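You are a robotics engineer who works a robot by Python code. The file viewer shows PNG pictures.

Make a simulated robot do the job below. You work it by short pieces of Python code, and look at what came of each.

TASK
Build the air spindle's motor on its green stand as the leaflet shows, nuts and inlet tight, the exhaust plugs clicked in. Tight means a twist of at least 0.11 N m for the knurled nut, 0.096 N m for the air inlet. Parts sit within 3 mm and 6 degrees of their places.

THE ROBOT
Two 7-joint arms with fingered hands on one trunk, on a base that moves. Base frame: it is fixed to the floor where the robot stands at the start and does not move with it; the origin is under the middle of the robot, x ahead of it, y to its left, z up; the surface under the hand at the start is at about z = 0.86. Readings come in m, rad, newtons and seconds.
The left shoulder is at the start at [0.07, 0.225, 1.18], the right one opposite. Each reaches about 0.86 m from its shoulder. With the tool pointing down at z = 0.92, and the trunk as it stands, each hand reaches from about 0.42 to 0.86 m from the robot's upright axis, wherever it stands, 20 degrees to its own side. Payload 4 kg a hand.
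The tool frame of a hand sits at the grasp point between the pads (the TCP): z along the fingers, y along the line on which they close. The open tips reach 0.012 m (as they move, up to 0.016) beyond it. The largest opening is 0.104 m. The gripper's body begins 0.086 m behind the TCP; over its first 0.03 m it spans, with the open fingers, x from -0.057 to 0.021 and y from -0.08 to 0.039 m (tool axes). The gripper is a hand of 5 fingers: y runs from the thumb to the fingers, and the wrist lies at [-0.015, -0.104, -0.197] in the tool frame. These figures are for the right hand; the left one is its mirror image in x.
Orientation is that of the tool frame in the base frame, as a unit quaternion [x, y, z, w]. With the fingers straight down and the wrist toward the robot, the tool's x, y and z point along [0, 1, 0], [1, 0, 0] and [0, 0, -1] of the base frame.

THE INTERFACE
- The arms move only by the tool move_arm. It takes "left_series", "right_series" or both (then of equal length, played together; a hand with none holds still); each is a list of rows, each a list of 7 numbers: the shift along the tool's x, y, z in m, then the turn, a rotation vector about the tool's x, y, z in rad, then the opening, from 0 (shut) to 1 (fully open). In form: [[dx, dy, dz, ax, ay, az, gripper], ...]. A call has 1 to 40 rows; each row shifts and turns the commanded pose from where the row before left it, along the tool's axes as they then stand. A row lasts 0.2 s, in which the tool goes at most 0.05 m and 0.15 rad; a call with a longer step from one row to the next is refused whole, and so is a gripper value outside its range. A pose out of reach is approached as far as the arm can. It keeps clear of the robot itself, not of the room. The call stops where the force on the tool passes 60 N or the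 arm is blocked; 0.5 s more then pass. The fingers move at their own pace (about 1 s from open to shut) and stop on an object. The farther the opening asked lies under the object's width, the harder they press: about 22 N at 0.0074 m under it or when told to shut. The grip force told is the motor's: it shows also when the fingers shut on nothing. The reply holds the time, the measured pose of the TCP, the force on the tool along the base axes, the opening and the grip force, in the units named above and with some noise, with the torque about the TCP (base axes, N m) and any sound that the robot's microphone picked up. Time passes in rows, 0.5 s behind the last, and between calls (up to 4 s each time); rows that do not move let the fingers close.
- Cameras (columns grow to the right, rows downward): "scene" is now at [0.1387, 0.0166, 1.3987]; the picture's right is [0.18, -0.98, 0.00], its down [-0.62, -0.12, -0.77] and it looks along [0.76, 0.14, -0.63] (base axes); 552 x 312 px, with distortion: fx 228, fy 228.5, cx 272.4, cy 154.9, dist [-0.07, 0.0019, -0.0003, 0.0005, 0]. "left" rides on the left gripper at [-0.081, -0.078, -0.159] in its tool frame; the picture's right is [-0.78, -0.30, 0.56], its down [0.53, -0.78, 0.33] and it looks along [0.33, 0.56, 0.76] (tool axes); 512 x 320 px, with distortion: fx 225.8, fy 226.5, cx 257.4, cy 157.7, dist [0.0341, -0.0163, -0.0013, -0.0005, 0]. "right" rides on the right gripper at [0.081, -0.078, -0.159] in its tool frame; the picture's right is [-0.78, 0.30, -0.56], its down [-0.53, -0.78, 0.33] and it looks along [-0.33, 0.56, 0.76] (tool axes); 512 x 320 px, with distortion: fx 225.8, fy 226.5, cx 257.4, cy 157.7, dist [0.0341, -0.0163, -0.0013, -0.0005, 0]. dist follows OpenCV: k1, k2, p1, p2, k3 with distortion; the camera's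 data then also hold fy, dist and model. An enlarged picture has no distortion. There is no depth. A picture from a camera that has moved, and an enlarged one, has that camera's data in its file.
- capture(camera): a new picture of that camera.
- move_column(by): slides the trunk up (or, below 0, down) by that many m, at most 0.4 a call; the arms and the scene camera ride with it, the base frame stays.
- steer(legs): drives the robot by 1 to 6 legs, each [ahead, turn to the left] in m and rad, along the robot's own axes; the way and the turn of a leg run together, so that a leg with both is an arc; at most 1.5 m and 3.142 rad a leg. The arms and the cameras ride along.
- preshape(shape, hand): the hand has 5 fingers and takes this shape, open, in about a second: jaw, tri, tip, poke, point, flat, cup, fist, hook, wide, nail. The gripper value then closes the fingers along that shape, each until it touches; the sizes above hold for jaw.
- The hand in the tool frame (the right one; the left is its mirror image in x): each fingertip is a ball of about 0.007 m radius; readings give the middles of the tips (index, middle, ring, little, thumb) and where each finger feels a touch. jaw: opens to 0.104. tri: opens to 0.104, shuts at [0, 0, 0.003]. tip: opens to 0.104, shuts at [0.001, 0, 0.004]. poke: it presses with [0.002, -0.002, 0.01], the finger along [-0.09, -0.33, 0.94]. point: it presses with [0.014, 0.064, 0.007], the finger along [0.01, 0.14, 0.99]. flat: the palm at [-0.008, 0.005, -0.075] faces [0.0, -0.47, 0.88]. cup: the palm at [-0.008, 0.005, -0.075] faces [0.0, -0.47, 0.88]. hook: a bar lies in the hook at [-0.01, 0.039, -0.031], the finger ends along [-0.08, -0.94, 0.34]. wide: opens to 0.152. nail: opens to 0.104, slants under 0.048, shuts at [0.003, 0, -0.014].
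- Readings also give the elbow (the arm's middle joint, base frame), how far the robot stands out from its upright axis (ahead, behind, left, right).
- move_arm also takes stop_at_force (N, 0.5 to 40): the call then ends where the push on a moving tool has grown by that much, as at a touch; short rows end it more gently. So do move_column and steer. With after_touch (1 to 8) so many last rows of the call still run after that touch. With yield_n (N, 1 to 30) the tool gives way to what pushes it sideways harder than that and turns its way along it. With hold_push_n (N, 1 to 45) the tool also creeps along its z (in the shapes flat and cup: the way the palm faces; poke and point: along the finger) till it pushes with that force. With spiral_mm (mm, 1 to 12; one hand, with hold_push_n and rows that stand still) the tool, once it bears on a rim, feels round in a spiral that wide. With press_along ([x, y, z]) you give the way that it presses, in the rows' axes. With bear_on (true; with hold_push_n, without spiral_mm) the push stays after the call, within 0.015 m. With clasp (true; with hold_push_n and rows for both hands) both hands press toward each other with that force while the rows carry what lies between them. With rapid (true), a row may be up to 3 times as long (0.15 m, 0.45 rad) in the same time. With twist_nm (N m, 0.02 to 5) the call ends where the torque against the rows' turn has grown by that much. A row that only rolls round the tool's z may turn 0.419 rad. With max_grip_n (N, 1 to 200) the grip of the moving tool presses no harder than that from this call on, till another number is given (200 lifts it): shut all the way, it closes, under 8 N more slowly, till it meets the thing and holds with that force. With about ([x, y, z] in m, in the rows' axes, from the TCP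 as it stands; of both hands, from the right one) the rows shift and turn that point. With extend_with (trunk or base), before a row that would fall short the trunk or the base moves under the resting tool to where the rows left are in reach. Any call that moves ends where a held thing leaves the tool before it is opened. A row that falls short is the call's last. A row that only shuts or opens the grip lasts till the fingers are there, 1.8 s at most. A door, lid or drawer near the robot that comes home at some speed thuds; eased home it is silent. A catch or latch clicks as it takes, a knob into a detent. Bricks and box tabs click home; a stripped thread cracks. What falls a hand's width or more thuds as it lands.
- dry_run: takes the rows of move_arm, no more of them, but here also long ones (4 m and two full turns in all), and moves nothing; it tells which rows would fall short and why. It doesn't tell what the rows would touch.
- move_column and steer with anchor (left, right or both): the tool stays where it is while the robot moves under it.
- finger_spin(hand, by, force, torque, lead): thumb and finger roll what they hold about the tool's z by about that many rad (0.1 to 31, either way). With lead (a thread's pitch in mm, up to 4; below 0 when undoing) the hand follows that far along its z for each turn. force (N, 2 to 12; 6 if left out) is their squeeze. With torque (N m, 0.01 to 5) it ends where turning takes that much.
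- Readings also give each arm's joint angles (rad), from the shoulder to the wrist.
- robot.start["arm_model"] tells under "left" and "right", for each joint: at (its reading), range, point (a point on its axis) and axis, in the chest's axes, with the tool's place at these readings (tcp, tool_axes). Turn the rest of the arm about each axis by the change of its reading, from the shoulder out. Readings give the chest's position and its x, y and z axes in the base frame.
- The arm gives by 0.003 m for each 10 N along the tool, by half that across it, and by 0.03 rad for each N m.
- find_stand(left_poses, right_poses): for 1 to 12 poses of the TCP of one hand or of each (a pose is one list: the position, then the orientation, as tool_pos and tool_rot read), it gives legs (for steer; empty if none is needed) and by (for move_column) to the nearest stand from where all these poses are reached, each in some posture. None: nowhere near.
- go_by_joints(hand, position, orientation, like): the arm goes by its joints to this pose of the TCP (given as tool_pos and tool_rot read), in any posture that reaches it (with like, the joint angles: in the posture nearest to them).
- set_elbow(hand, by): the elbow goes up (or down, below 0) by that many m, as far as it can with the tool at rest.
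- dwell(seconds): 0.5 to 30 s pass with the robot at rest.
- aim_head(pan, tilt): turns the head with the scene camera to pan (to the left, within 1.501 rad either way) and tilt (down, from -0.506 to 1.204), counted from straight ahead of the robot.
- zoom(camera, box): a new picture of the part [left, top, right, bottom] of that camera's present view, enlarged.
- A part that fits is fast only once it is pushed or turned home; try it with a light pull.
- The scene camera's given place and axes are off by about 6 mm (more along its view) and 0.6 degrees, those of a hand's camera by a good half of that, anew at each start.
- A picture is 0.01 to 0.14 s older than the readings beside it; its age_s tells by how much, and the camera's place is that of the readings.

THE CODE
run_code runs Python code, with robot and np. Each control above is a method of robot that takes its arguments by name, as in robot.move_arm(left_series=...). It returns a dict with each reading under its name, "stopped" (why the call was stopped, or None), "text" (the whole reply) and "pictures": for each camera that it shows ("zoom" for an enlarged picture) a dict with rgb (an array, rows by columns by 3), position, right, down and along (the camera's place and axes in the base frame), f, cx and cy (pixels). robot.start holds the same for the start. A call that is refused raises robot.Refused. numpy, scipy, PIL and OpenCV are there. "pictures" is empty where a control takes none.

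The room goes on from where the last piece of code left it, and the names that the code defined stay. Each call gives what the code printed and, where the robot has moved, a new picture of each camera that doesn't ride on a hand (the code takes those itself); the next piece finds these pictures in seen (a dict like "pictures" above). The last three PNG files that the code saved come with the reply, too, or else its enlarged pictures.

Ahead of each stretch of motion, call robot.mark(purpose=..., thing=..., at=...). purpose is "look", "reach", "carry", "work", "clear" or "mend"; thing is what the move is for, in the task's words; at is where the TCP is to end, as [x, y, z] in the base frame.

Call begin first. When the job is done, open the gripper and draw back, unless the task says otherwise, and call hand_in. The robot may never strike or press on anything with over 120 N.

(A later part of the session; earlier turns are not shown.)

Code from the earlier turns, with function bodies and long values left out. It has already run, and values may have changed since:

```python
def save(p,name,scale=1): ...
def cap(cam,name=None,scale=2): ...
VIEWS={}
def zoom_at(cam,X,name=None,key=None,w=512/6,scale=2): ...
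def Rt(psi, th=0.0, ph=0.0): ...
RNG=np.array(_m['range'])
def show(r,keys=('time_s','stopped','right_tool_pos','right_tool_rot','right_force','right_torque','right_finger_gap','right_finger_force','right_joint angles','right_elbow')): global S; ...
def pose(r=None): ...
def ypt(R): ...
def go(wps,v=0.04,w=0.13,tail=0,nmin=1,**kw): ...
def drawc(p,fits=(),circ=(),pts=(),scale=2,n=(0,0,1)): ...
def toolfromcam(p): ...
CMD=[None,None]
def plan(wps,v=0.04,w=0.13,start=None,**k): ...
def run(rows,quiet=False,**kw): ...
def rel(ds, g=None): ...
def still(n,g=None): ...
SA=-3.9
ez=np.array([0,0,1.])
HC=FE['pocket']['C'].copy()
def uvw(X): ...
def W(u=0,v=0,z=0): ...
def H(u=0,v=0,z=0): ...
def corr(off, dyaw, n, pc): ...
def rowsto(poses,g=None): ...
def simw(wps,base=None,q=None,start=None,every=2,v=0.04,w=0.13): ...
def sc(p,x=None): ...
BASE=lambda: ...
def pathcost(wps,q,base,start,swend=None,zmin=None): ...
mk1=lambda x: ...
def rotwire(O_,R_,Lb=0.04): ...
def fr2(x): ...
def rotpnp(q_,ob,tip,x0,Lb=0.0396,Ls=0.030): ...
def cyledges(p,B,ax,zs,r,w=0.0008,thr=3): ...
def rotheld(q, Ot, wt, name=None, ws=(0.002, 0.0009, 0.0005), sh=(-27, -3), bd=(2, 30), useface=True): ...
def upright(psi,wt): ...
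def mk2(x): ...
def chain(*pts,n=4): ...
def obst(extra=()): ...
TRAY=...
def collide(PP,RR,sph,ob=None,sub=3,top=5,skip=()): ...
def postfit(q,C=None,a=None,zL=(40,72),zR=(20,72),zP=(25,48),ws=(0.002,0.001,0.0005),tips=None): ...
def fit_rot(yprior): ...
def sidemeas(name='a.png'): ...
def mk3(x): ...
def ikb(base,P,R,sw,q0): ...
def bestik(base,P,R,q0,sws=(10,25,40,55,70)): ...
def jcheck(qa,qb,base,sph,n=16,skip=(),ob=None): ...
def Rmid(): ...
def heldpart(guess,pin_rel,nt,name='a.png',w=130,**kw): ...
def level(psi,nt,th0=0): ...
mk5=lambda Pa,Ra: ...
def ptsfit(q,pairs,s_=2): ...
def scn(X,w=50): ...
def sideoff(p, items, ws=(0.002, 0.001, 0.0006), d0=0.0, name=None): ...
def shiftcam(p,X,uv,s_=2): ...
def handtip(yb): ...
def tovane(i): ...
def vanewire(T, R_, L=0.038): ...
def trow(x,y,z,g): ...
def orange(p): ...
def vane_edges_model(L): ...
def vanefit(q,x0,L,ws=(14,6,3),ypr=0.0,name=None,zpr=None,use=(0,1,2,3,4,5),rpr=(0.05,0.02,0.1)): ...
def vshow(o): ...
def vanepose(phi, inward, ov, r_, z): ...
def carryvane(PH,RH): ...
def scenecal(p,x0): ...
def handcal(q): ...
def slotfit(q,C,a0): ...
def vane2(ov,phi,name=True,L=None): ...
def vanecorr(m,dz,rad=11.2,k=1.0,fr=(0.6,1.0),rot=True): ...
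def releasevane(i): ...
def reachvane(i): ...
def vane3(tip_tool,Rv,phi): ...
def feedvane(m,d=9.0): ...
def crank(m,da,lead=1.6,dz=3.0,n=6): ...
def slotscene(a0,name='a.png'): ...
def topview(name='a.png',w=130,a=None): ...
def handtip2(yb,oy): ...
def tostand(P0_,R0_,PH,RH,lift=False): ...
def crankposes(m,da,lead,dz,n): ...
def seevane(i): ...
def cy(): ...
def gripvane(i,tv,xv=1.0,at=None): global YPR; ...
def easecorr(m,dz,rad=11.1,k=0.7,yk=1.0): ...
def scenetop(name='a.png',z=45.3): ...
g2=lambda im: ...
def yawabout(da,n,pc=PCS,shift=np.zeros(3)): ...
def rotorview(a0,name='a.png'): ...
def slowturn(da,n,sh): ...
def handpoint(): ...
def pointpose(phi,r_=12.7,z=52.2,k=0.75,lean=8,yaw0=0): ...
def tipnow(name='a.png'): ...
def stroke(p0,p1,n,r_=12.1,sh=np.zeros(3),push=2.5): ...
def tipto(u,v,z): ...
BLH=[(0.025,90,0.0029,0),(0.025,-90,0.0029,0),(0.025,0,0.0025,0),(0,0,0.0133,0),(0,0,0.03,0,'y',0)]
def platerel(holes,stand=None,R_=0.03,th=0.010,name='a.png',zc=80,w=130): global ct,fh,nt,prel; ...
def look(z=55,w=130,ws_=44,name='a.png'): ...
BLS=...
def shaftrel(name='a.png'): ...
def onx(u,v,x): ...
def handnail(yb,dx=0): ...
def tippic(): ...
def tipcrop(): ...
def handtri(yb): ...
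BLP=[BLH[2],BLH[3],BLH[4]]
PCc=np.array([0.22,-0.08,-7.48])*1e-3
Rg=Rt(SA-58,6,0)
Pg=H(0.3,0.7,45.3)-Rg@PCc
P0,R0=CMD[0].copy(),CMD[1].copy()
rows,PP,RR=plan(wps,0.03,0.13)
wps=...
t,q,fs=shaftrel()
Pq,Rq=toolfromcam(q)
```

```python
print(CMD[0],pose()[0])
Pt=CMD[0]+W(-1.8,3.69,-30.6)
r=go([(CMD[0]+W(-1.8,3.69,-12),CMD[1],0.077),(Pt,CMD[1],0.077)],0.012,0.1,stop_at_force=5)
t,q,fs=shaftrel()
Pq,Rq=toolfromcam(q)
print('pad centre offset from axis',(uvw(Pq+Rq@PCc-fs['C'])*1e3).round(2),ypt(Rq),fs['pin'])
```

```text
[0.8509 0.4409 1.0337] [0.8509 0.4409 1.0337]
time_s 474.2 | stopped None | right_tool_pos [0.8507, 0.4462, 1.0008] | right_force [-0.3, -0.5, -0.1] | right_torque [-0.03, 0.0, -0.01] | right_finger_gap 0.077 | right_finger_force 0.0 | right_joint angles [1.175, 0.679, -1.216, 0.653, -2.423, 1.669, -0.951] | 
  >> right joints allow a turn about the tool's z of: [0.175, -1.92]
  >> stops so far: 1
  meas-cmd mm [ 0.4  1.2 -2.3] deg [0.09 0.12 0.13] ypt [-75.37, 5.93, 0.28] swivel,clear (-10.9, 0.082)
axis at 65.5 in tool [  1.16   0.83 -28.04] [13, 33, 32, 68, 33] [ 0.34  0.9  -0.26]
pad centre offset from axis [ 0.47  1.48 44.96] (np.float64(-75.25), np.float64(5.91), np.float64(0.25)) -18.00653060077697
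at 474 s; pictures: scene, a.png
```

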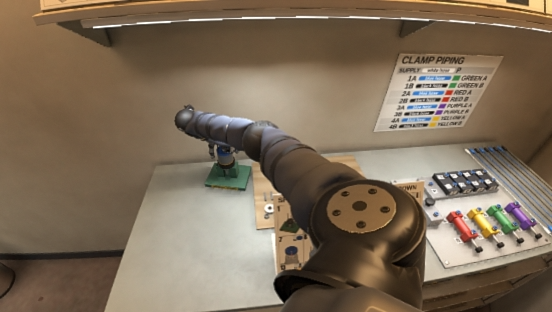

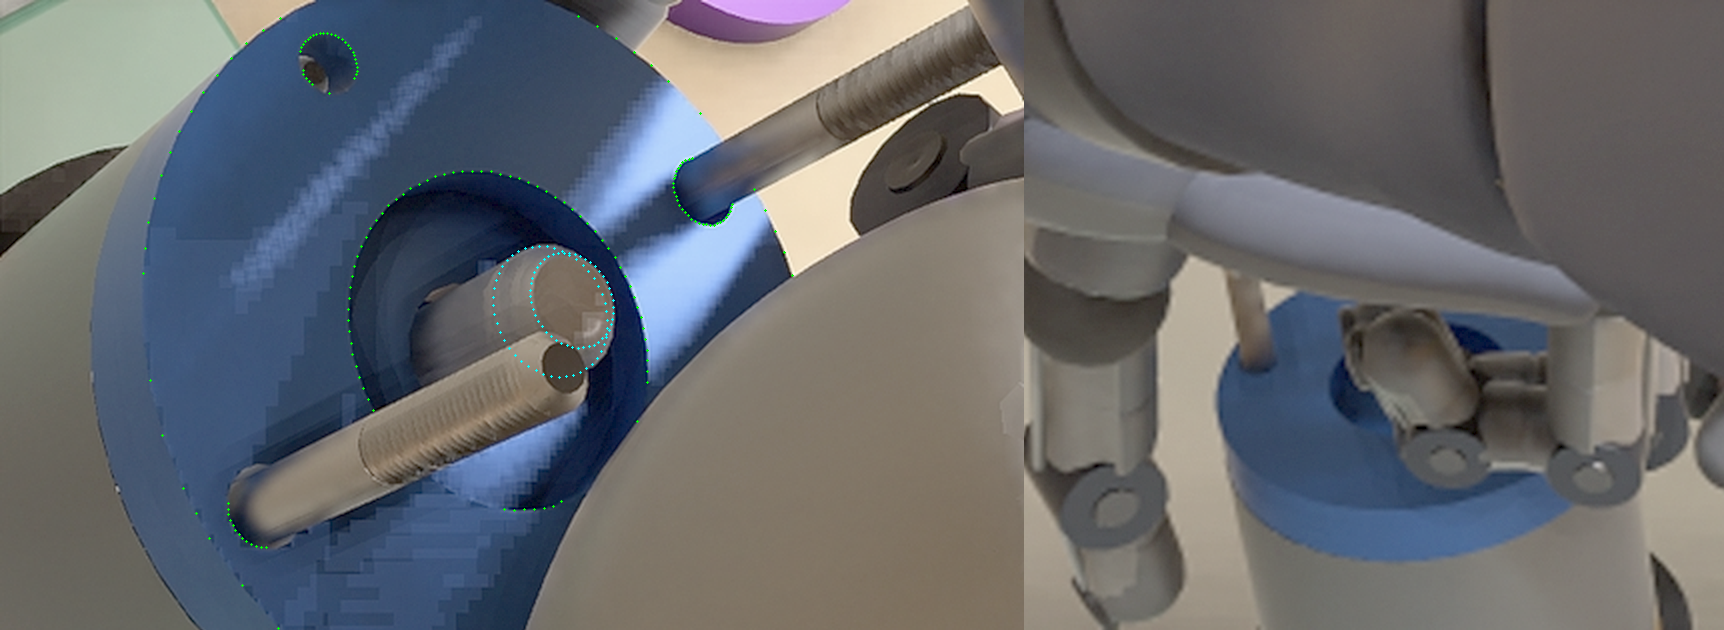

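```python
rows=rel([W(-0.3,-1.0,0)],0.070)+[trow(0,0,0,62),trow(0,0,0,0),trow(0,0,0,0),trow(0,0,0,0)]
r=run(rows,max_grip_n=20)
print(r['right_fingertips'],r.get('right_touch'))
t,q,fs=shaftrel()
Pq,Rq=toolfromcam(q)
print('pad centre offset from axis',(uvw(Pq+Rq@PCc-fs['C'])*1e3).round(2),ypt(Rq),fs['pin'])
```

```text
time_s 476.1 | stopped None | right_tool_pos [0.8502, 0.4448, 1.0012] | right_force [0.3, 0.4, 0.2] | right_torque [0.03, 0.01, 0.04] | right_finger_gap 0.0511 | right_finger_force 20.2 | right_joint angles [1.169, 0.688, -1.215, 0.67, -2.421, 1.672, -0.944] | 
  >> right_mean force: [-0.31, 0.2, 0.01]
  >> right_touch: [[0.0068, 0.0283, 0.0038], [-0.006, 0.0275, 0.0037], -, -, [0.0002, -0.0303, 0.0023]]
  >> right joints allow a turn about the tool's z of: [0.175, -1.92]
  >> stops so far: 1
  meas-cmd mm [ 0.5  0.7 -1.9] deg [0.09 0.12 0.13] ypt [-75.37, 5.93, 0.28] swivel,clear (-10.7, 0.08)
[[0.0096, 0.0316, 0.0038], [-0.0088, 0.032, 0.0036], [-0.0244, -0.0068, -0.0581], [-0.0349, -0.0082, -0.0667], [0.0003, -0.0349, 0.0038]] [[0.0068, 0.0283, 0.0038], [-0.006, 0.0275, 0.0037], None, None, [0.0002, -0.0303, 0.0023]]
axis at 65.5 in tool [  2.76  -0.33 -28.5 ] [14, 31, 32, 73, 34] [ 0.1   2.33 -0.61]
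pad centre offset from axis [-0.18 -0.31 44.33] (np.float64(-75.29), np.float64(6.02), np.float64(0.22)) -17.908203295710596
at 476 s; pictures: scene, a.png
```

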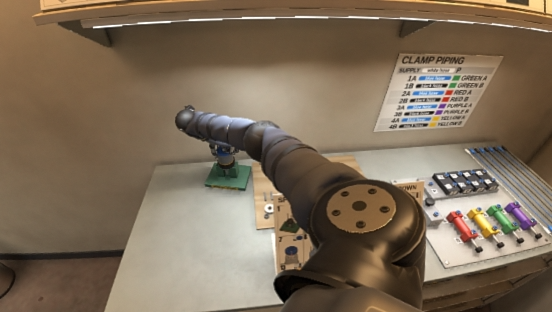

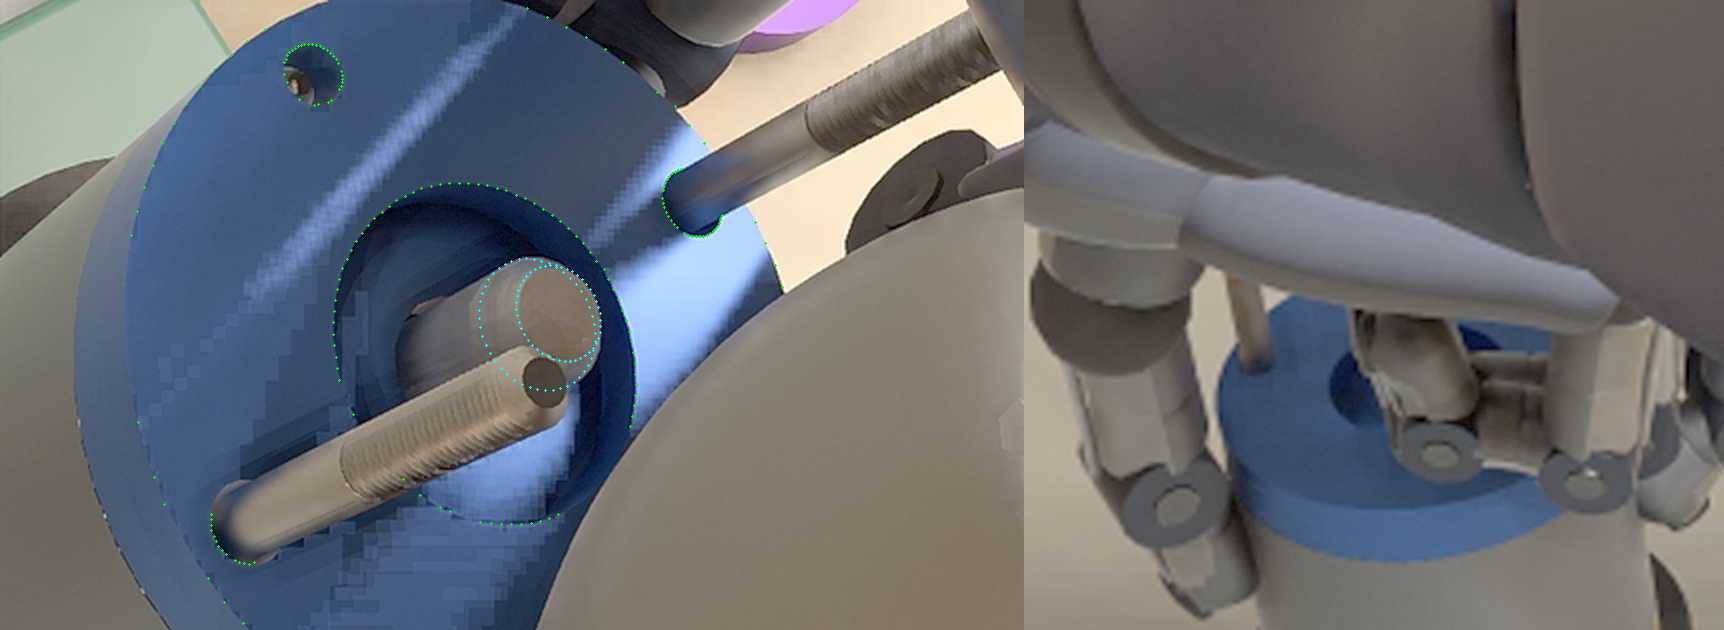

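```python
r=run(rel([W(0,0,2.5)]*4,0)+still(3,0),stop_at_force=12)
print(r['right_fingertips'],r.get('right_touch'))
t,q,fs=shaftrel()
q=zoom_at('scene',H(0,0,35),'b.png',w=60,scale=2)
```

```text
time_s 478.4 | stopped None | right_tool_pos [0.8512, 0.4437, 1.0117] | right_force [2.7, 0.6, -5.5] | right_torque [-0.01, 0.01, 0.06] | right_finger_gap 0.0437 | right_finger_force 19.9 | right_joint angles [1.178, 0.714, -1.215, 0.719, -2.416, 1.703, -0.937] | 
  >> right_mean force: [0.61, -0.43, -5.76]
  >> right_touch: [[0.0078, 0.0266, 0.0044], [-0.0063, 0.0283, 0.0092], -, -, [-0.0015, -0.0307, 0.0029]]
  >> right joints allow a turn about the tool's z of: [0.175, -1.92]
  >> stops so far: 1
  meas-cmd mm [ 1.5 -0.4 -1.4] deg [0.09 0.12 0.13] ypt [-75.37, 5.93, 0.28] swivel,clear (-10.7, 0.085)
[[0.0087, 0.0293, 0.0036], [-0.0084, 0.0286, 0.0036], [-0.0262, -0.0048, -0.0659], [-0.0358, -0.0064, -0.0715], [-0.0007, -0.0325, 0.003]] [[0.0078, 0.0266, 0.0044], [-0.0063, 0.0283, 0.0092], None, None, [-0.0015, -0.0307, 0.0029]]
axis at 65.5 in tool [  1.84   0.36 -19.27] [8, 13, 8, 9, 2] [0.09 0.25 0.27]
at 478 s; pictures: scene, a.png, b.png
```

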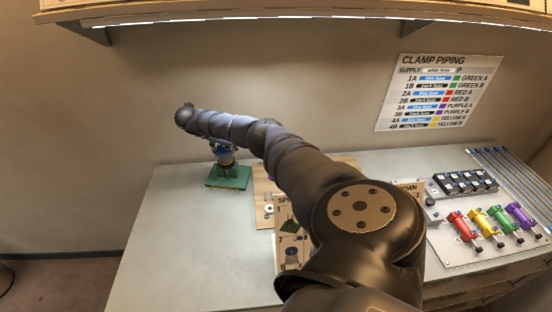

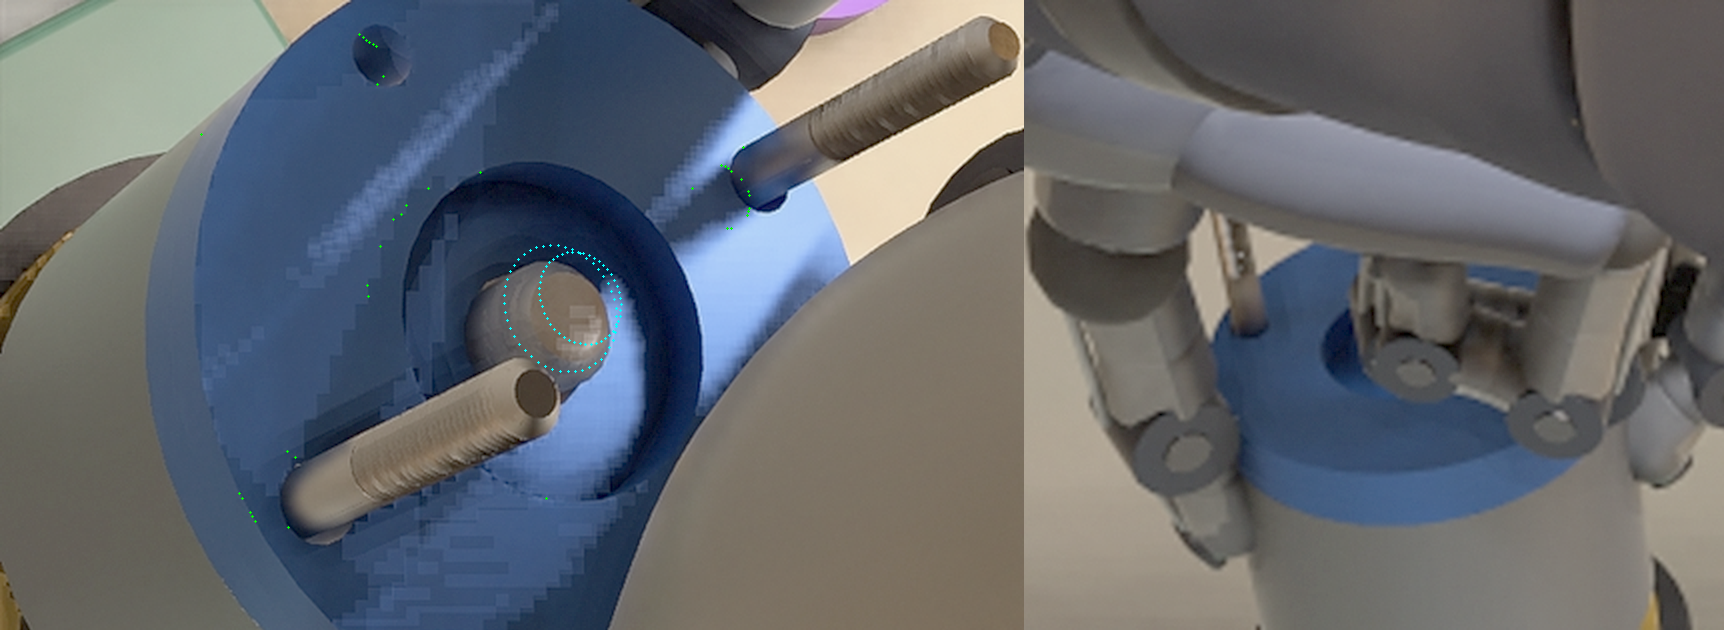

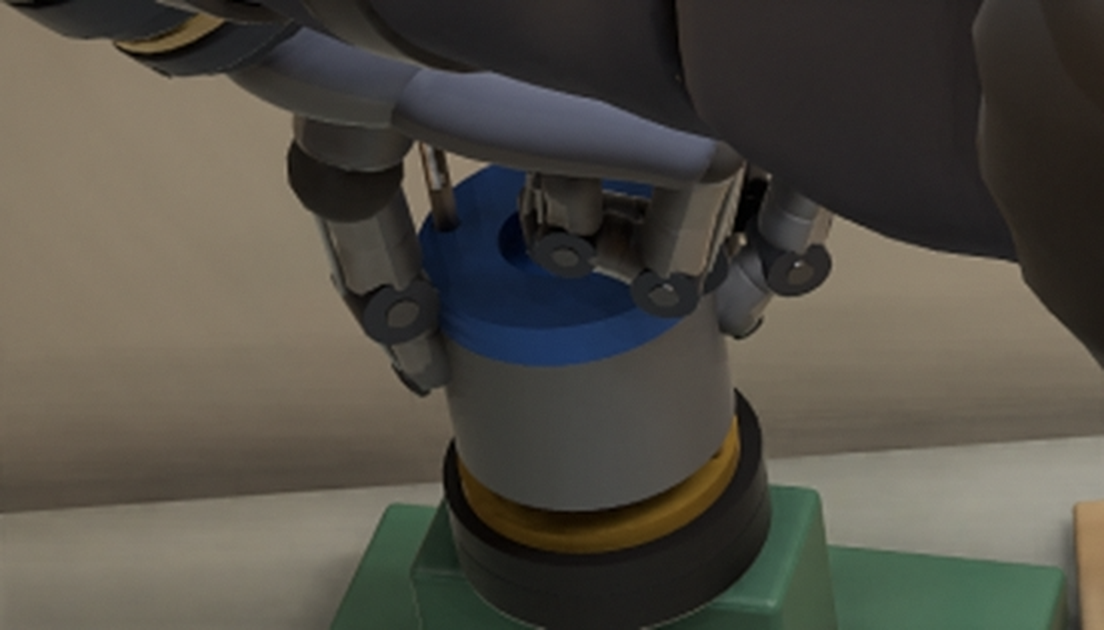

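```python
print(BLH,BLP,BLS)
ntc=Rg.T@ez
f,ct,nt,prel,q=heldpart(np.array([1.0,0,-15.5])*1e-3,57.5,ntc,holes=BLH,ws=(0.004,0.002,0.001,0.0005))
print((uvw(f['C']-HC)*1e3).round(2))
f,ct,nt,prel,q=heldpart(ct,prel,nt,holes=BLH)
print((uvw(f['C']-HC)*1e3).round(2))
```

```text
[(0.025, 90, 0.0029, 0), (0.025, -90, 0.0029, 0), (0.025, 0, 0.0025, 0), (0, 0, 0.0133, 0), (0, 0, 0.03, 0, 'y', 0)] [(0.025, 0, 0.0025, 0), (0, 0, 0.0133, 0), (0, 0, 0.03, 0, 'y', 0)] [(0.025, 90, 0.0029, 0.0553), (0.025, -90, 0.0029, 0.0553), (0.025, 0, 0.0025, 0.0553), (0, 0, 0.0133, 0.0553), (0, 0, 0.03, 0.0553, 'y', 0)]
centre in tool mm [  1.1   -0.85 -15.69] n in tool [ 0.1082 -0.0082 -0.9941] n world [0.0028 0.0032 1.    ] pin rel 57.64 [19, 32, 31, 69, 54]
[-0.87  1.11 62.14]
centre in tool mm [  1.06  -0.81 -15.61] n in tool [ 0.1086 -0.008  -0.9941] n world [0.0032 0.0031 1.    ] pin rel 57.6 [18, 34, 29, 67, 46]
[-0.87  1.06 62.06]
at 478 s; pictures: a.png
```

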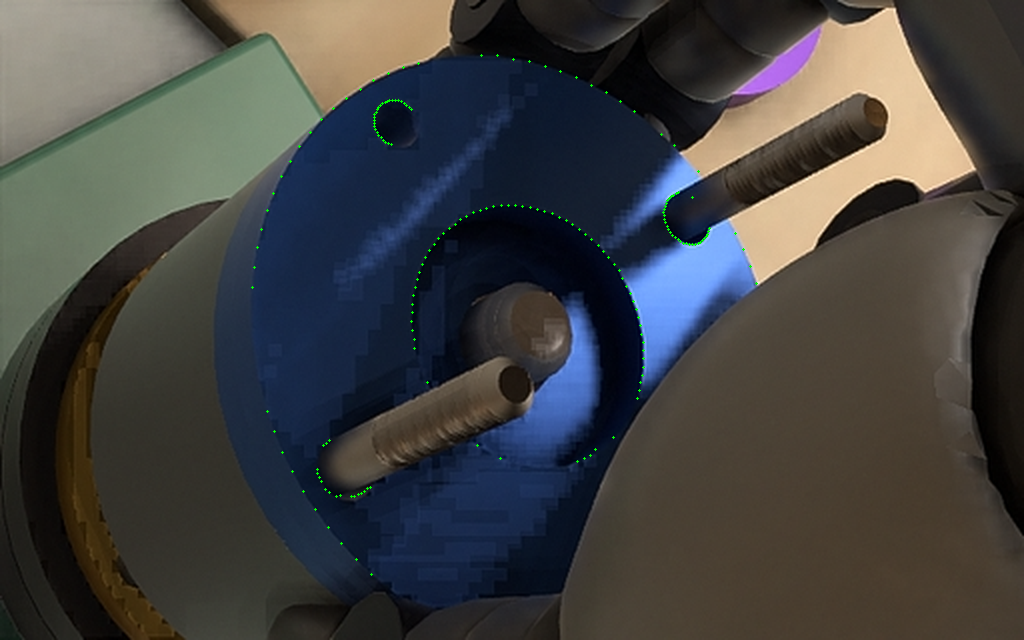

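```python
r=run(rel([W(0,0,3)]*4,0)+still(2,0),stop_at_force=6)
print(r['right_fingertips'],r.get('right_touch'))
f,ct,nt,prel,q=heldpart(ct,prel,nt,holes=BLH,ws=(0.003,0.0015,0.0007,0.0005))
print((uvw(f['C']-HC)*1e3).round(2))
q=zoom_at('scene',H(0,0,25),w=40); save({'rgb':g2(q['rgb'])},'b.png',2)
```

```text
time_s 479.8 | stopped None | right_tool_pos [0.8493, 0.4448, 1.0239] | right_force [2.2, -0.3, -5.6] | right_torque [-0.08, -0.03, 0.04] | right_finger_gap 0.0417 | right_finger_force 19.5 | right_joint angles [1.194, 0.726, -1.215, 0.747, -2.414, 1.731, -0.939] | 
  >> right_mean force: [1.8, -0.61, -5.88]
  >> right_touch: [[0.0089, 0.0272, 0.0041], [-0.0056, 0.0277, 0.0112], -, -, [-0.0015, -0.0292, 0.0026]]
  >> right joints allow a turn about the tool's z of: [0.175, -2.094]
  >> stops so far: 1
  meas-cmd mm [-0.4  0.7 -1.2] deg [-0.03  0.23  0.12] ypt [-75.39, 5.8, 0.18] swivel,clear (-11.0, 0.09)
[[0.0094, 0.0275, 0.0043], [-0.0091, 0.0303, 0.0037], [-0.0262, -0.0048, -0.0659], [-0.0358, -0.0064, -0.0715], [-0.001, -0.032, 0.0034]] [[0.0089, 0.0272, 0.0041], [-0.0056, 0.0277, 0.0112], None, None, [-0.0015, -0.0292, 0.0026]]
centre in tool mm [  0.99   0.22 -11.39] n in tool [ 0.0938  0.0095 -0.9955] n world [-0.0073 -0.0126  0.9999] pin rel 57.81 [16, 33, 30, 70, 50]
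[-2.26 -0.25 70.68]
at 480 s; pictures: scene, a.png, b.png
```

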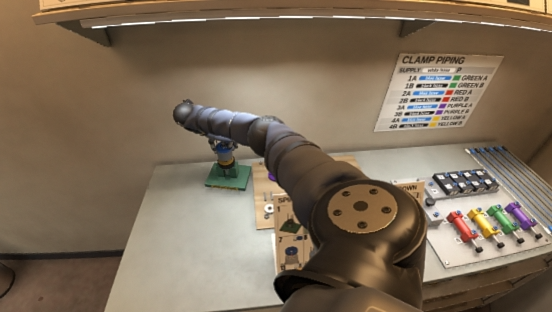

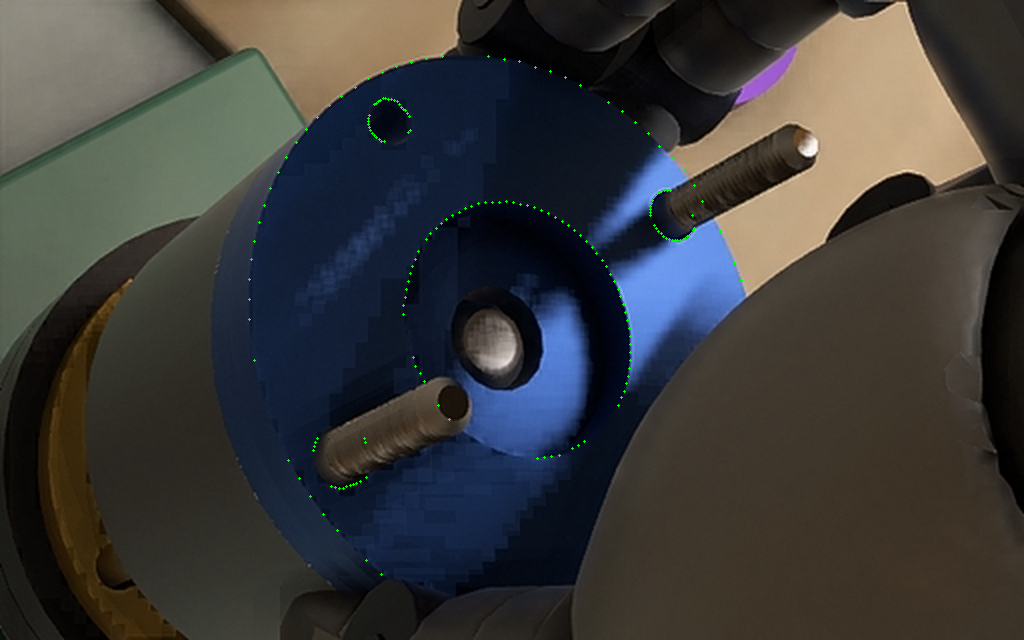

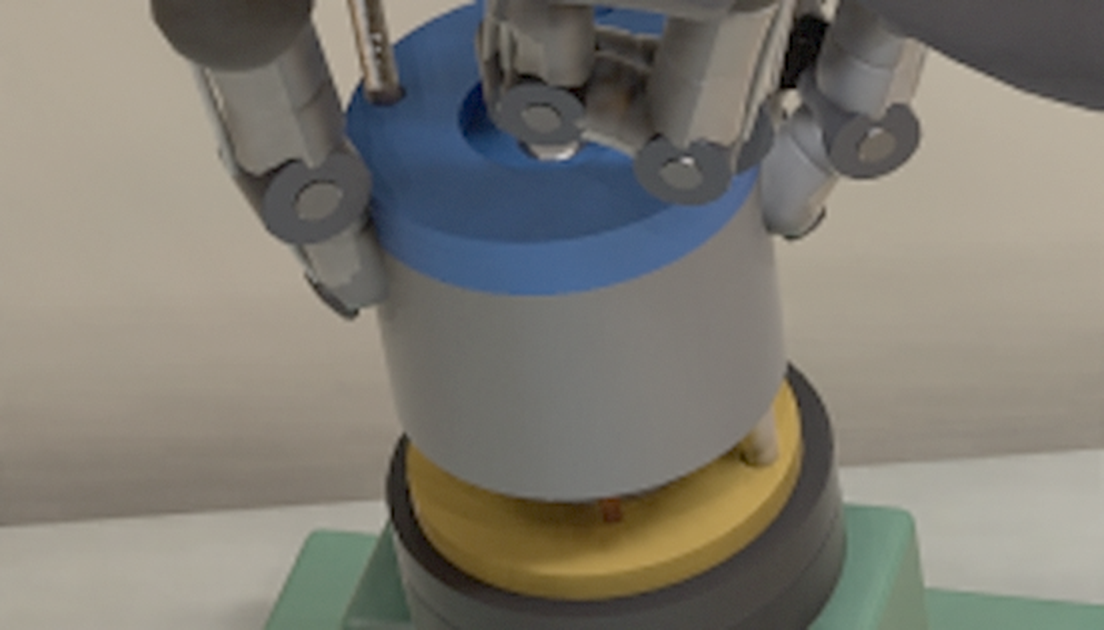

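```python
import linecache
keys=sorted([k for k in linecache.cache if 'code' in k and k.startswith(('code','<code'))],key=lambda s:int(''.join(c for c in s if c.isdigit()) or 0))
r=show(robot.dwell(seconds=0.8),keys=('time_s','right_tool_pos','right_force','right_finger_gap','right_finger_force'))
print(r['right_fingertips'],r.get('right_touch'))
f,ct,nt,prel,q=heldpart(ct,prel,nt,holes=BLH,ws=(0.003,0.0015,0.0007,0.0005))
print((uvw(f['C']-HC)*1e3).round(2))
```

```text
time_s 480.6 | right_tool_pos [0.8493, 0.4448, 1.0239] | right_force [1.5, -0.3, -5.2] | right_finger_gap 0.0417 | right_finger_force 20.0 | 
  >> right_mean force: [2.18, -0.47, -4.91]
  >> right_touch: [[0.0087, 0.0277, 0.0042], [-0.0056, 0.0288, 0.0112], -, -, [-0.0004, -0.0301, 0.0032]]
  >> stops so far: 1
[[0.0094, 0.0275, 0.0043], [-0.0091, 0.0303, 0.0037], [-0.0262, -0.0048, -0.0659], [-0.0358, -0.0064, -0.0715], [-0.001, -0.032, 0.0034]] [[0.0087, 0.0277, 0.0042], [-0.0056, 0.0288, 0.0112], None, None, [-0.0004, -0.0301, 0.0032]]
centre in tool mm [  0.99   0.31 -11.31] n in tool [ 0.0937  0.0082 -0.9956] n world [-0.0076 -0.0111  0.9999] pin rel 57.83 [17, 31, 35, 69, 54]
[-2.12 -0.35 70.64]
at 481 s; pictures: scene, a.png
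```

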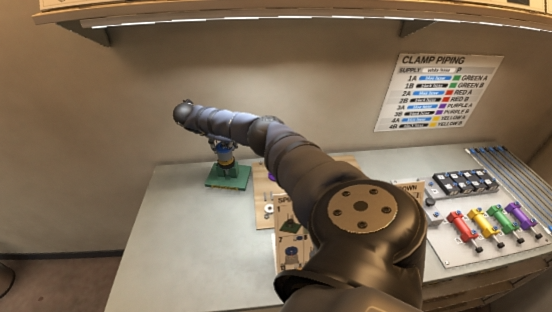

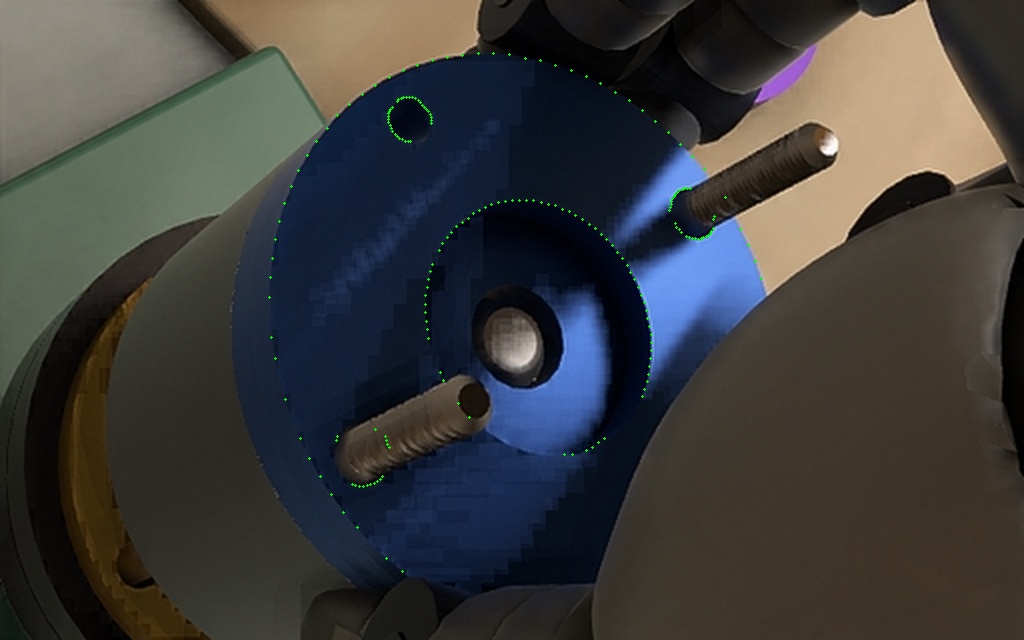

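```python
N0=np.array([0.003,0.003,0])
MID=ct-nt*0.020
nn=f['n']-N0; nn/=np.linalg.norm(nn)
print('mid',(uvw(pose()[0]+pose()[1]@MID-HC)*1e3).round(2))
P2,R2=corr((-1.5,-0.6),0,nn,MID)
r=run(rowsto([(P2,R2)],0)+still(4,0))
def chk():
    global f,ct,nt,prel,q
    print(S['right_fingertips'][:2],S['right_fingertips'][4],S.get('right_touch'))
    f,ct,nt,prel,q=heldpart(ct,prel,nt,holes=BLH,ws=(0.003,0.0015,0.0007,0.0005))
    print('top',(uvw(f['C']-HC)*1e3).round(2),'pin',round(f['pin'],2))
chk()
```

```text
mid [-1.33  0.21 51.26]
time_s 481.7 | stopped None | right_tool_pos [0.8507, 0.446, 1.0245] | right_force [-1.2, 0.0, -5.7] | right_torque [-0.05, 0.06, 0.04] | right_finger_gap 0.041 | right_finger_force 19.5 | right_joint angles [1.203, 0.709, -1.218, 0.707, -2.416, 1.73, -0.955] | 
  >> right_mean force: [-0.63, -0.59, -6.05]
  >> right_touch: [[0.008, 0.0268, 0.0043], [-0.0048, 0.0279, 0.0109], -, -, [-0.0004, -0.0298, 0.0029]]
  >> right joints allow a turn about the tool's z of: [0.175, -2.094]
  >> stops so far: 1
  meas-cmd mm [-0.7  1.7 -0.6] deg [ 0.4  -0.08 -0.01] ypt [-75.51, 5.42, -0.11] swivel,clear (-11.1, 0.091)
[[0.0094, 0.0275, 0.0043], [-0.0091, 0.0303, 0.0037]] [-0.001, -0.032, 0.0034] [[0.008, 0.0268, 0.0043], [-0.0048, 0.0279, 0.0109], None, None, [-0.0004, -0.0298, 0.0029]]
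centre in tool mm [  0.56  -0.06 -10.84] n in tool [ 0.0917  0.0117 -0.9957] n world [-0.001  -0.0078  1.    ] pin rel 58.43 [23, 37, 26, 69, 51]
top [ 0.17 -0.64 70.2 ] pin -17.21
at 482 s; pictures: scene, a.png
```

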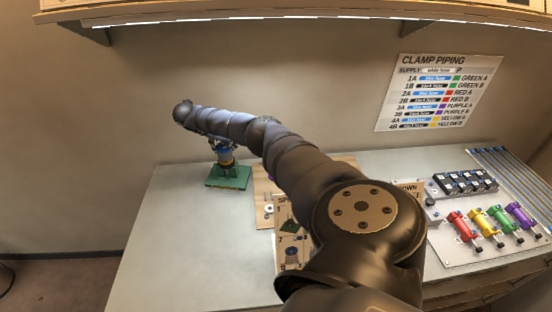

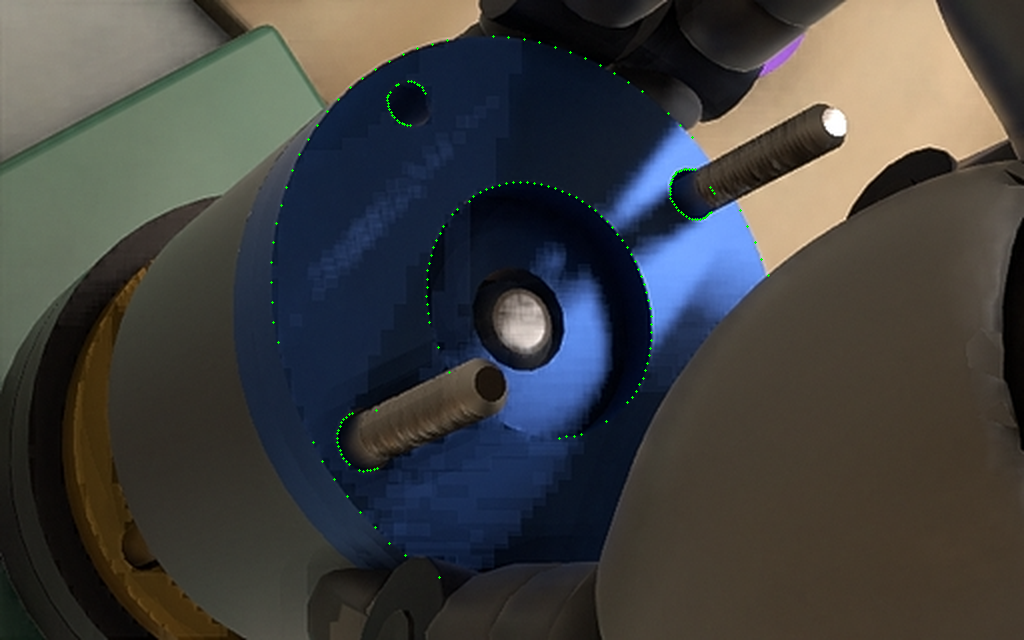

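```python
r=run(still(2,0)+rel([W(0,0,z) for z in(0.5,1,1.5,1.5,1.5,1.5,0.5)],0)+still(3,0),max_grip_n=200,stop_at_force=4)
chk()
```

```text
time_s 484.4 | stopped None | right_tool_pos [0.8509, 0.4451, 1.0333] | right_force [-1.4, -0.3, -6.8] | right_torque [-0.05, 0.05, 0.03] | right_finger_gap 0.04 | right_finger_force 21.5 | right_joint angles [1.215, 0.717, -1.218, 0.726, -2.416, 1.747, -0.955] | 
  >> right_mean force: [-0.88, -0.62, -5.76]
  >> right_touch: [[0.0095, 0.0273, 0.004], [-0.006, 0.0277, 0.0112], -, -, [-0.0007, -0.0309, 0.003]]
  >> right joints allow a turn about the tool's z of: [0.175, -2.094]
  >> stops so far: 1
  meas-cmd mm [-0.5  0.8  0.2] deg [ 0.31 -0.21 -0.25] ypt [-75.75, 5.52, -0.23] swivel,clear (-11.4, 0.095)
[[0.0094, 0.0275, 0.0043], [-0.0091, 0.0287, 0.0053]] [-0.001, -0.032, 0.0034] [[0.0095, 0.0273, 0.004], [-0.006, 0.0277, 0.0112], None, None, [-0.0007, -0.0309, 0.003]]
centre in tool mm [-0.12 -0.11 -9.05] n in tool [ 0.0932  0.0146 -0.9955] n world [ 0.0004 -0.0113  0.9999] pin rel 57.86 [17, 30, 39, 66, 45]
top [-0.87 -0.35 76.63] pin -17.79
at 484 s; pictures: scene, a.png
```

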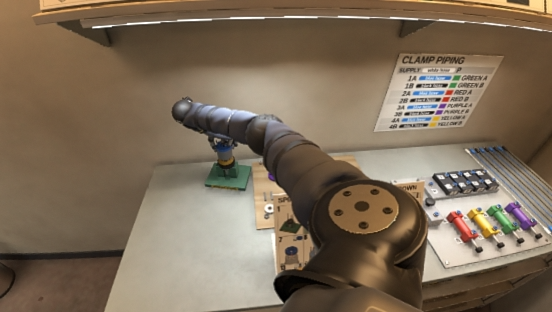

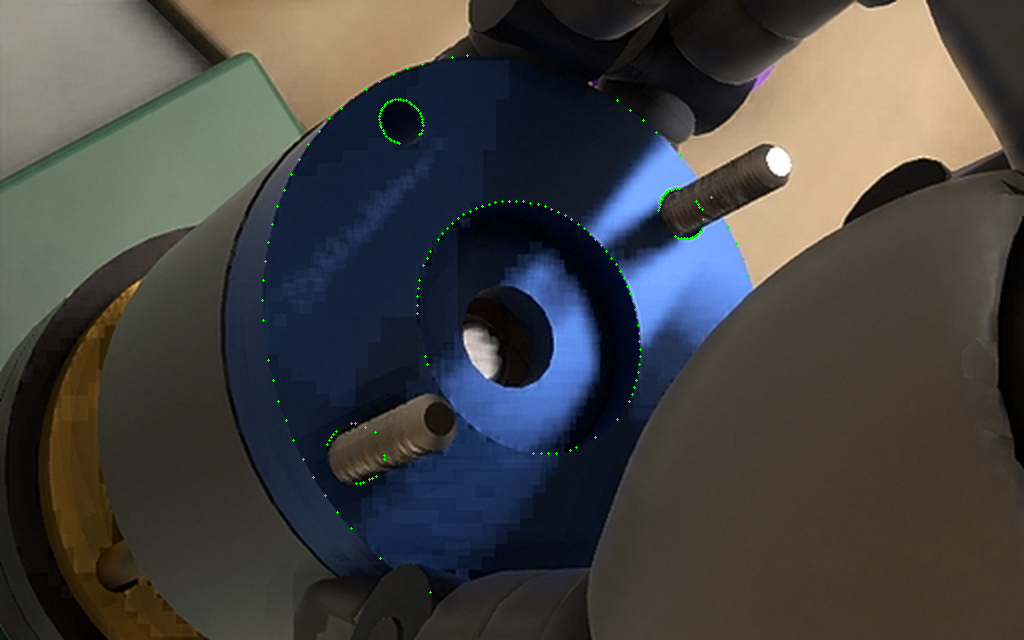

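```python
q1=zoom_at('scene',H(0,0,15),w=30); q2=zoom_at('right',H(0,0,12),w=90)
VIEWS['30_under_s']=q1; VIEWS['30_under_r']=q2
save({'rgb':g2(q1['rgb'])},'b.png',2); save({'rgb':g2(q2['rgb'])},'c.png',2)
# set down: stop when the weight is taken over
r=run(rel([W(0,0,-z) for z in(2,3,3,3,3,2,1.5,1,1,1,1,1)],0)+still(2,0),stop_at_force=5)
chk()
```

```text
time_s 487.5 | stopped stopped in row 13 (right hand): the force on the tool changed by as much as was asked; the commanded pose now lies on the row's line, as far along as the tool got | right_tool_pos [0.8505, 0.4437, 1.0126] | right_force [-0.4, -0.8, -4.5] | right_torque [-0.09, -0.01, 0.1] | right_finger_gap 0.0379 | right_finger_force 22.2 | right_joint angles [1.192, 0.691, -1.229, 0.675, -2.416, 1.7, -0.953] | 
  >> right_touch: [[0.0097, 0.0271, 0.0042], [-0.0071, 0.0281, 0.0101], -, -, [0.0007, -0.0308, 0.0028]]
  >> right joints allow a turn about the tool's z of: [0.175, -2.094]
  >> stops so far: 1
  >> stopped in row 13 (right hand): the force on the tool changed by as much as was asked; the commanded pose now lies on the row's line, as far along as the tool got
  meas-cmd mm [-0.9 -0.6  2. ] deg [ 0.18 -0.22 -0.03] ypt [-75.53, 5.5, -0.35] swivel,clear (-10.5, 0.087)
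[[0.0099, 0.0269, 0.0041], [-0.0091, 0.0287, 0.0053]] [-0.0004, -0.0318, 0.0031] [[0.0097, 0.0271, 0.0042], [-0.0071, 0.0281, 0.0101], None, None, [0.0007, -0.0308, 0.0028]]
centre in tool mm [-0.26 -0.   -7.36] n in tool [ 0.0898  0.0061 -0.9959] n world [-0.0062 -0.0028  1.    ] pin rel 57.67 [3, 33, 18, 79, 44]
top [ 0.25  1.19 55.78] pin -17.85
at 488 s; pictures: scene, b.png, c.png, a.png
```

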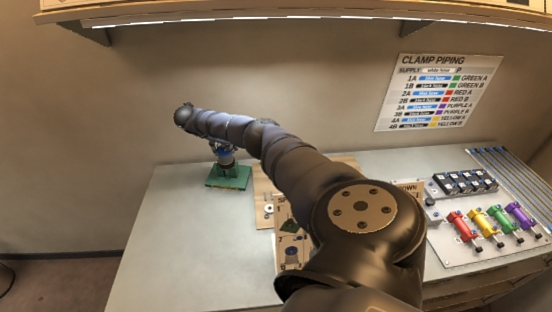

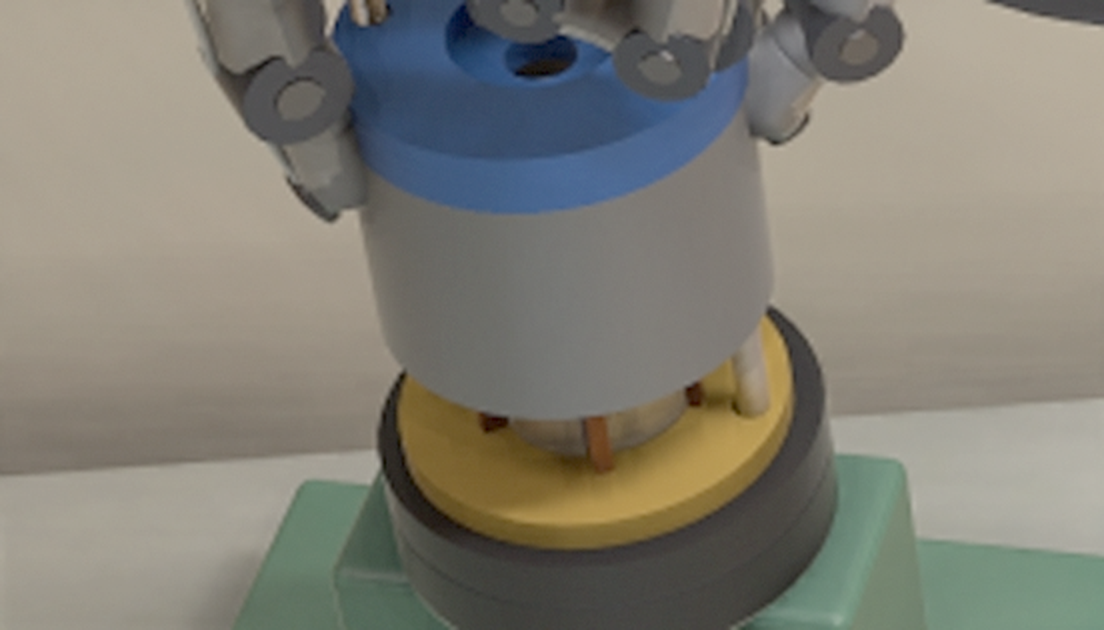

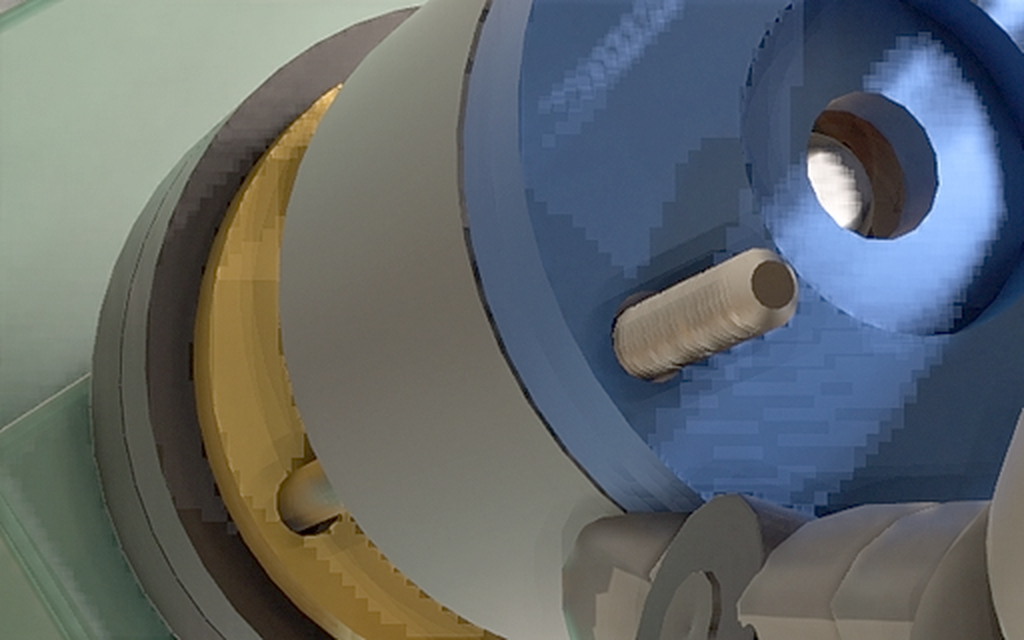

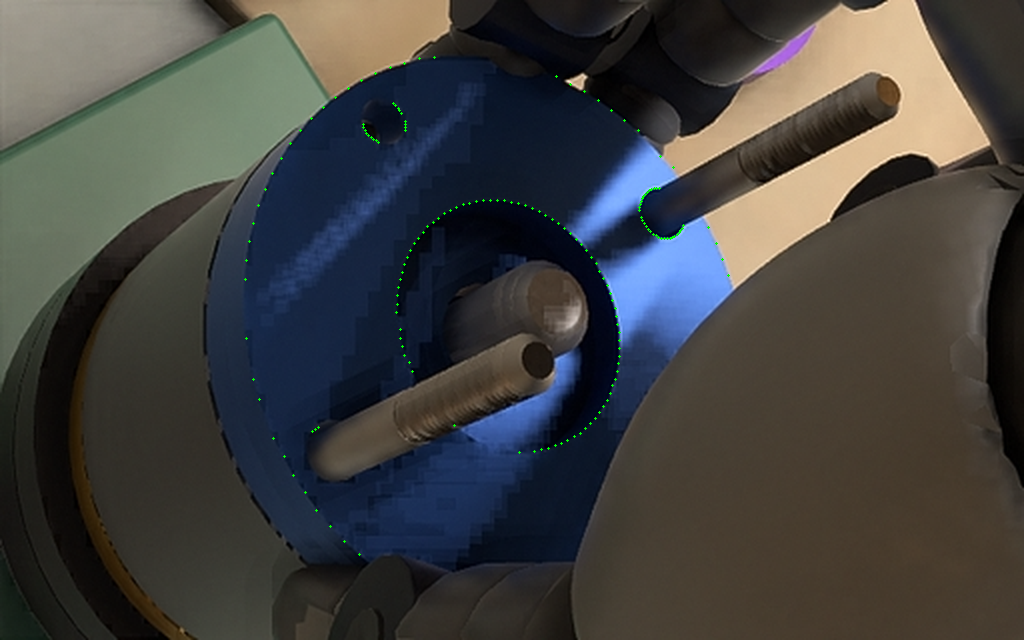

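```python
p=cap('scene')
q=robot.zoom(camera='scene',box=[110,130,300,237])['pictures']['zoom']
pts=[np.array([x,y,0.86]) for x in(0.6,0.65,0.7,0.75) for y in(0.4,0.45,0.5,0.55,0.6,0.65)]
im=drawc(q,pts=pts); save({'rgb':im},'a.png')
print(RNG.round(2)); print(TRAY)
q0=np.array(S['right_joint angles']); st=(CMD[0].copy(),CMD[1].copy())
for xy in[(0.70,0.55),(0.70,0.44),(0.72,0.57),(0.839,0.162)]:
  for psi in(-75,-55,-35):
    R_=Rt(psi); w_=[(H(0,0,118),Rt(-75),0.),(np.r_[(H()[:2]+xy)/2,1.08],Rt((psi-75)/2),0.),(np.r_[xy,0.96],R_,0.),(np.r_[xy,0.874],R_,0.)]
    print(xy,psi,pathcost(w_,q0,BASE(),st)[1])
```

```text
[[-1.15  2.97]
 [-0.4   2.57]
 [-2.57  2.57]
 [ 0.03  2.51]
 [-2.86  2.86]
 [-2.01  2.01]
 [-3.    3.  ]]
{'sleeve': (0.742, 0.049, 0.036, 0.946), 'cup': (0.7104, 0.2105, 0.009, 0.8975), 'inlet': (0.7354, -0.0576, 0.01, 0.912), 'purple': (0.8215, 0.2463, 0.035, 0.882), 'n1': (0.907, 0.3, 0.008, 0.884), 'white': (0.645, 0.29, 0.02, 0.88)}
(0.7, 0.55) -75 {'n': 12, 'mg': np.float64(0.0), 'elb': np.float64(-0.089), 'clr': np.float64(0.053), 'err': np.float64(0.0105), 'wall': np.float64(0.052), 'sw': -11, 'q': array([ 1.02,  0.39, -1.32,  0.62, -2.31,  1.68, -0.66])}
(0.7, 0.55) -55 {'n': 12, 'mg': np.float64(0.0), 'elb': np.float64(-0.09), 'clr': np.float64(0.021), 'err': np.float64(0.0), 'wall': np.float64(0.052), 'sw': -10, 'q': array([ 0.95,  0.52, -1.32,  0.93, -2.45,  1.64, -0.81])}
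(0.7, 0.55) -35 {'n': 12, 'mg': np.float64(0.08), 'elb': np.float64(-0.09), 'clr': np.float64(0.014), 'err': np.float64(0.0), 'wall': np.float64(0.051), 'sw': -5, 'q': array([ 0.94,  0.64, -1.39,  1.15, -2.53,  1.52, -0.98])}
(0.7, 0.44) -75 {'n': 11, 'mg': np.float64(0.0), 'elb': np.float64(-0.09), 'clr': np.float64(0.022), 'err': np.float64(0.0117), 'wall': np.float64(0.052), 'sw': -3, 'q': array([ 0.88,  0.77, -1.31,  1.14, -2.26,  1.71, -0.53])}
(0.7, 0.44) -55 {'n': 11, 'mg': np.float64(0.01), 'elb': np.float64(-0.09), 'clr': np.float64(0.016), 'err': np.float64(0.0), 'wall': np.float64(0.052), 'sw': -1, 'q': array([ 0.83,  0.86, -1.31,  1.33, -2.42,  1.63, -0.73])}
(0.7, 0.44) -35 {'n': 12, 'mg': np.float64(0.09), 'elb': np.float64(-0.09), 'clr': np.float64(0.015), 'err': np.float64(0.0), 'wall': np.float64(0.052), 'sw': 4, 'q': array([ 0.82,  0.95, -1.39,  1.48, -2.54,  1.47, -0.91])}
(0.72, 0.57) -75 {'n': 12, 'mg': np.float64(0.0), 'elb': np.float64(-0.089), 'clr': np.float64(0.08), 'err': np.float64(0.0037), 'wall': np.float64(0.052), 'sw': -14, 'q': array([ 1.09,  0.17, -1.26,  0.14, -2.39,  1.53, -0.86])}
(0.72, 0.57) -55 {'n': 12, 'mg': np.float64(0.04), 'elb': np.float64(-0.09), 'clr': np.float64(0.046), 'err': np.float64(0.0), 'wall': np.float64(0.052), 'sw': -11, 'q': array([ 1.  ,  0.42, -1.32,  0.7 , -2.46,  1.57, -0.91])}
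(0.72, 0.57) -35 {'n': 12, 'mg': np.float64(0.1), 'elb': np.float64(-0.09), 'clr': np.float64(0.022), 'err': np.float64(0.0), 'wall': np.float64(0.051), 'sw': -6, 'q': array([ 0.97,  0.56, -1.38,  0.99, -2.53,  1.46, -1.05])}
(0.839, 0.162) -75 {'n': 14, 'mg': np.float64(0.13), 'elb': np.float64(-0.077), 'clr': np.float64(0.062), 'err': np.float64(0.0), 'wall': np.float64(0.041), 'sw': 20, 'q': array([ 0.73,  1.12, -1.29,  0.78, -2.13,  1.21, -1.07])}
(0.839, 0.162) -55 {'n': 14, 'mg': np.float64(0.15), 'elb': np.float64(-0.061), 'clr': np.float64(0.078), 'err': np.float64(0.0), 'wall': np.float64(0.052), 'sw': 29, 'q': array([ 0.71,  1.25, -1.4 ,  1.  , -2.2 ,  1.  , -1.16])}
(0.839, 0.162) -35 {'n': 14, 'mg': np.float64(0.16), 'elb': np.float64(-0.045), 'clr': np.float64(0.082), 'err': np.float64(0.0), 'wall': np.float64(0.052), 'sw': 36, 'q': array([ 0.7 ,  1.34, -1.49,  1.12, -2.3 ,  0.75, -1.28])}
at 488 s; pictures: a.png
```

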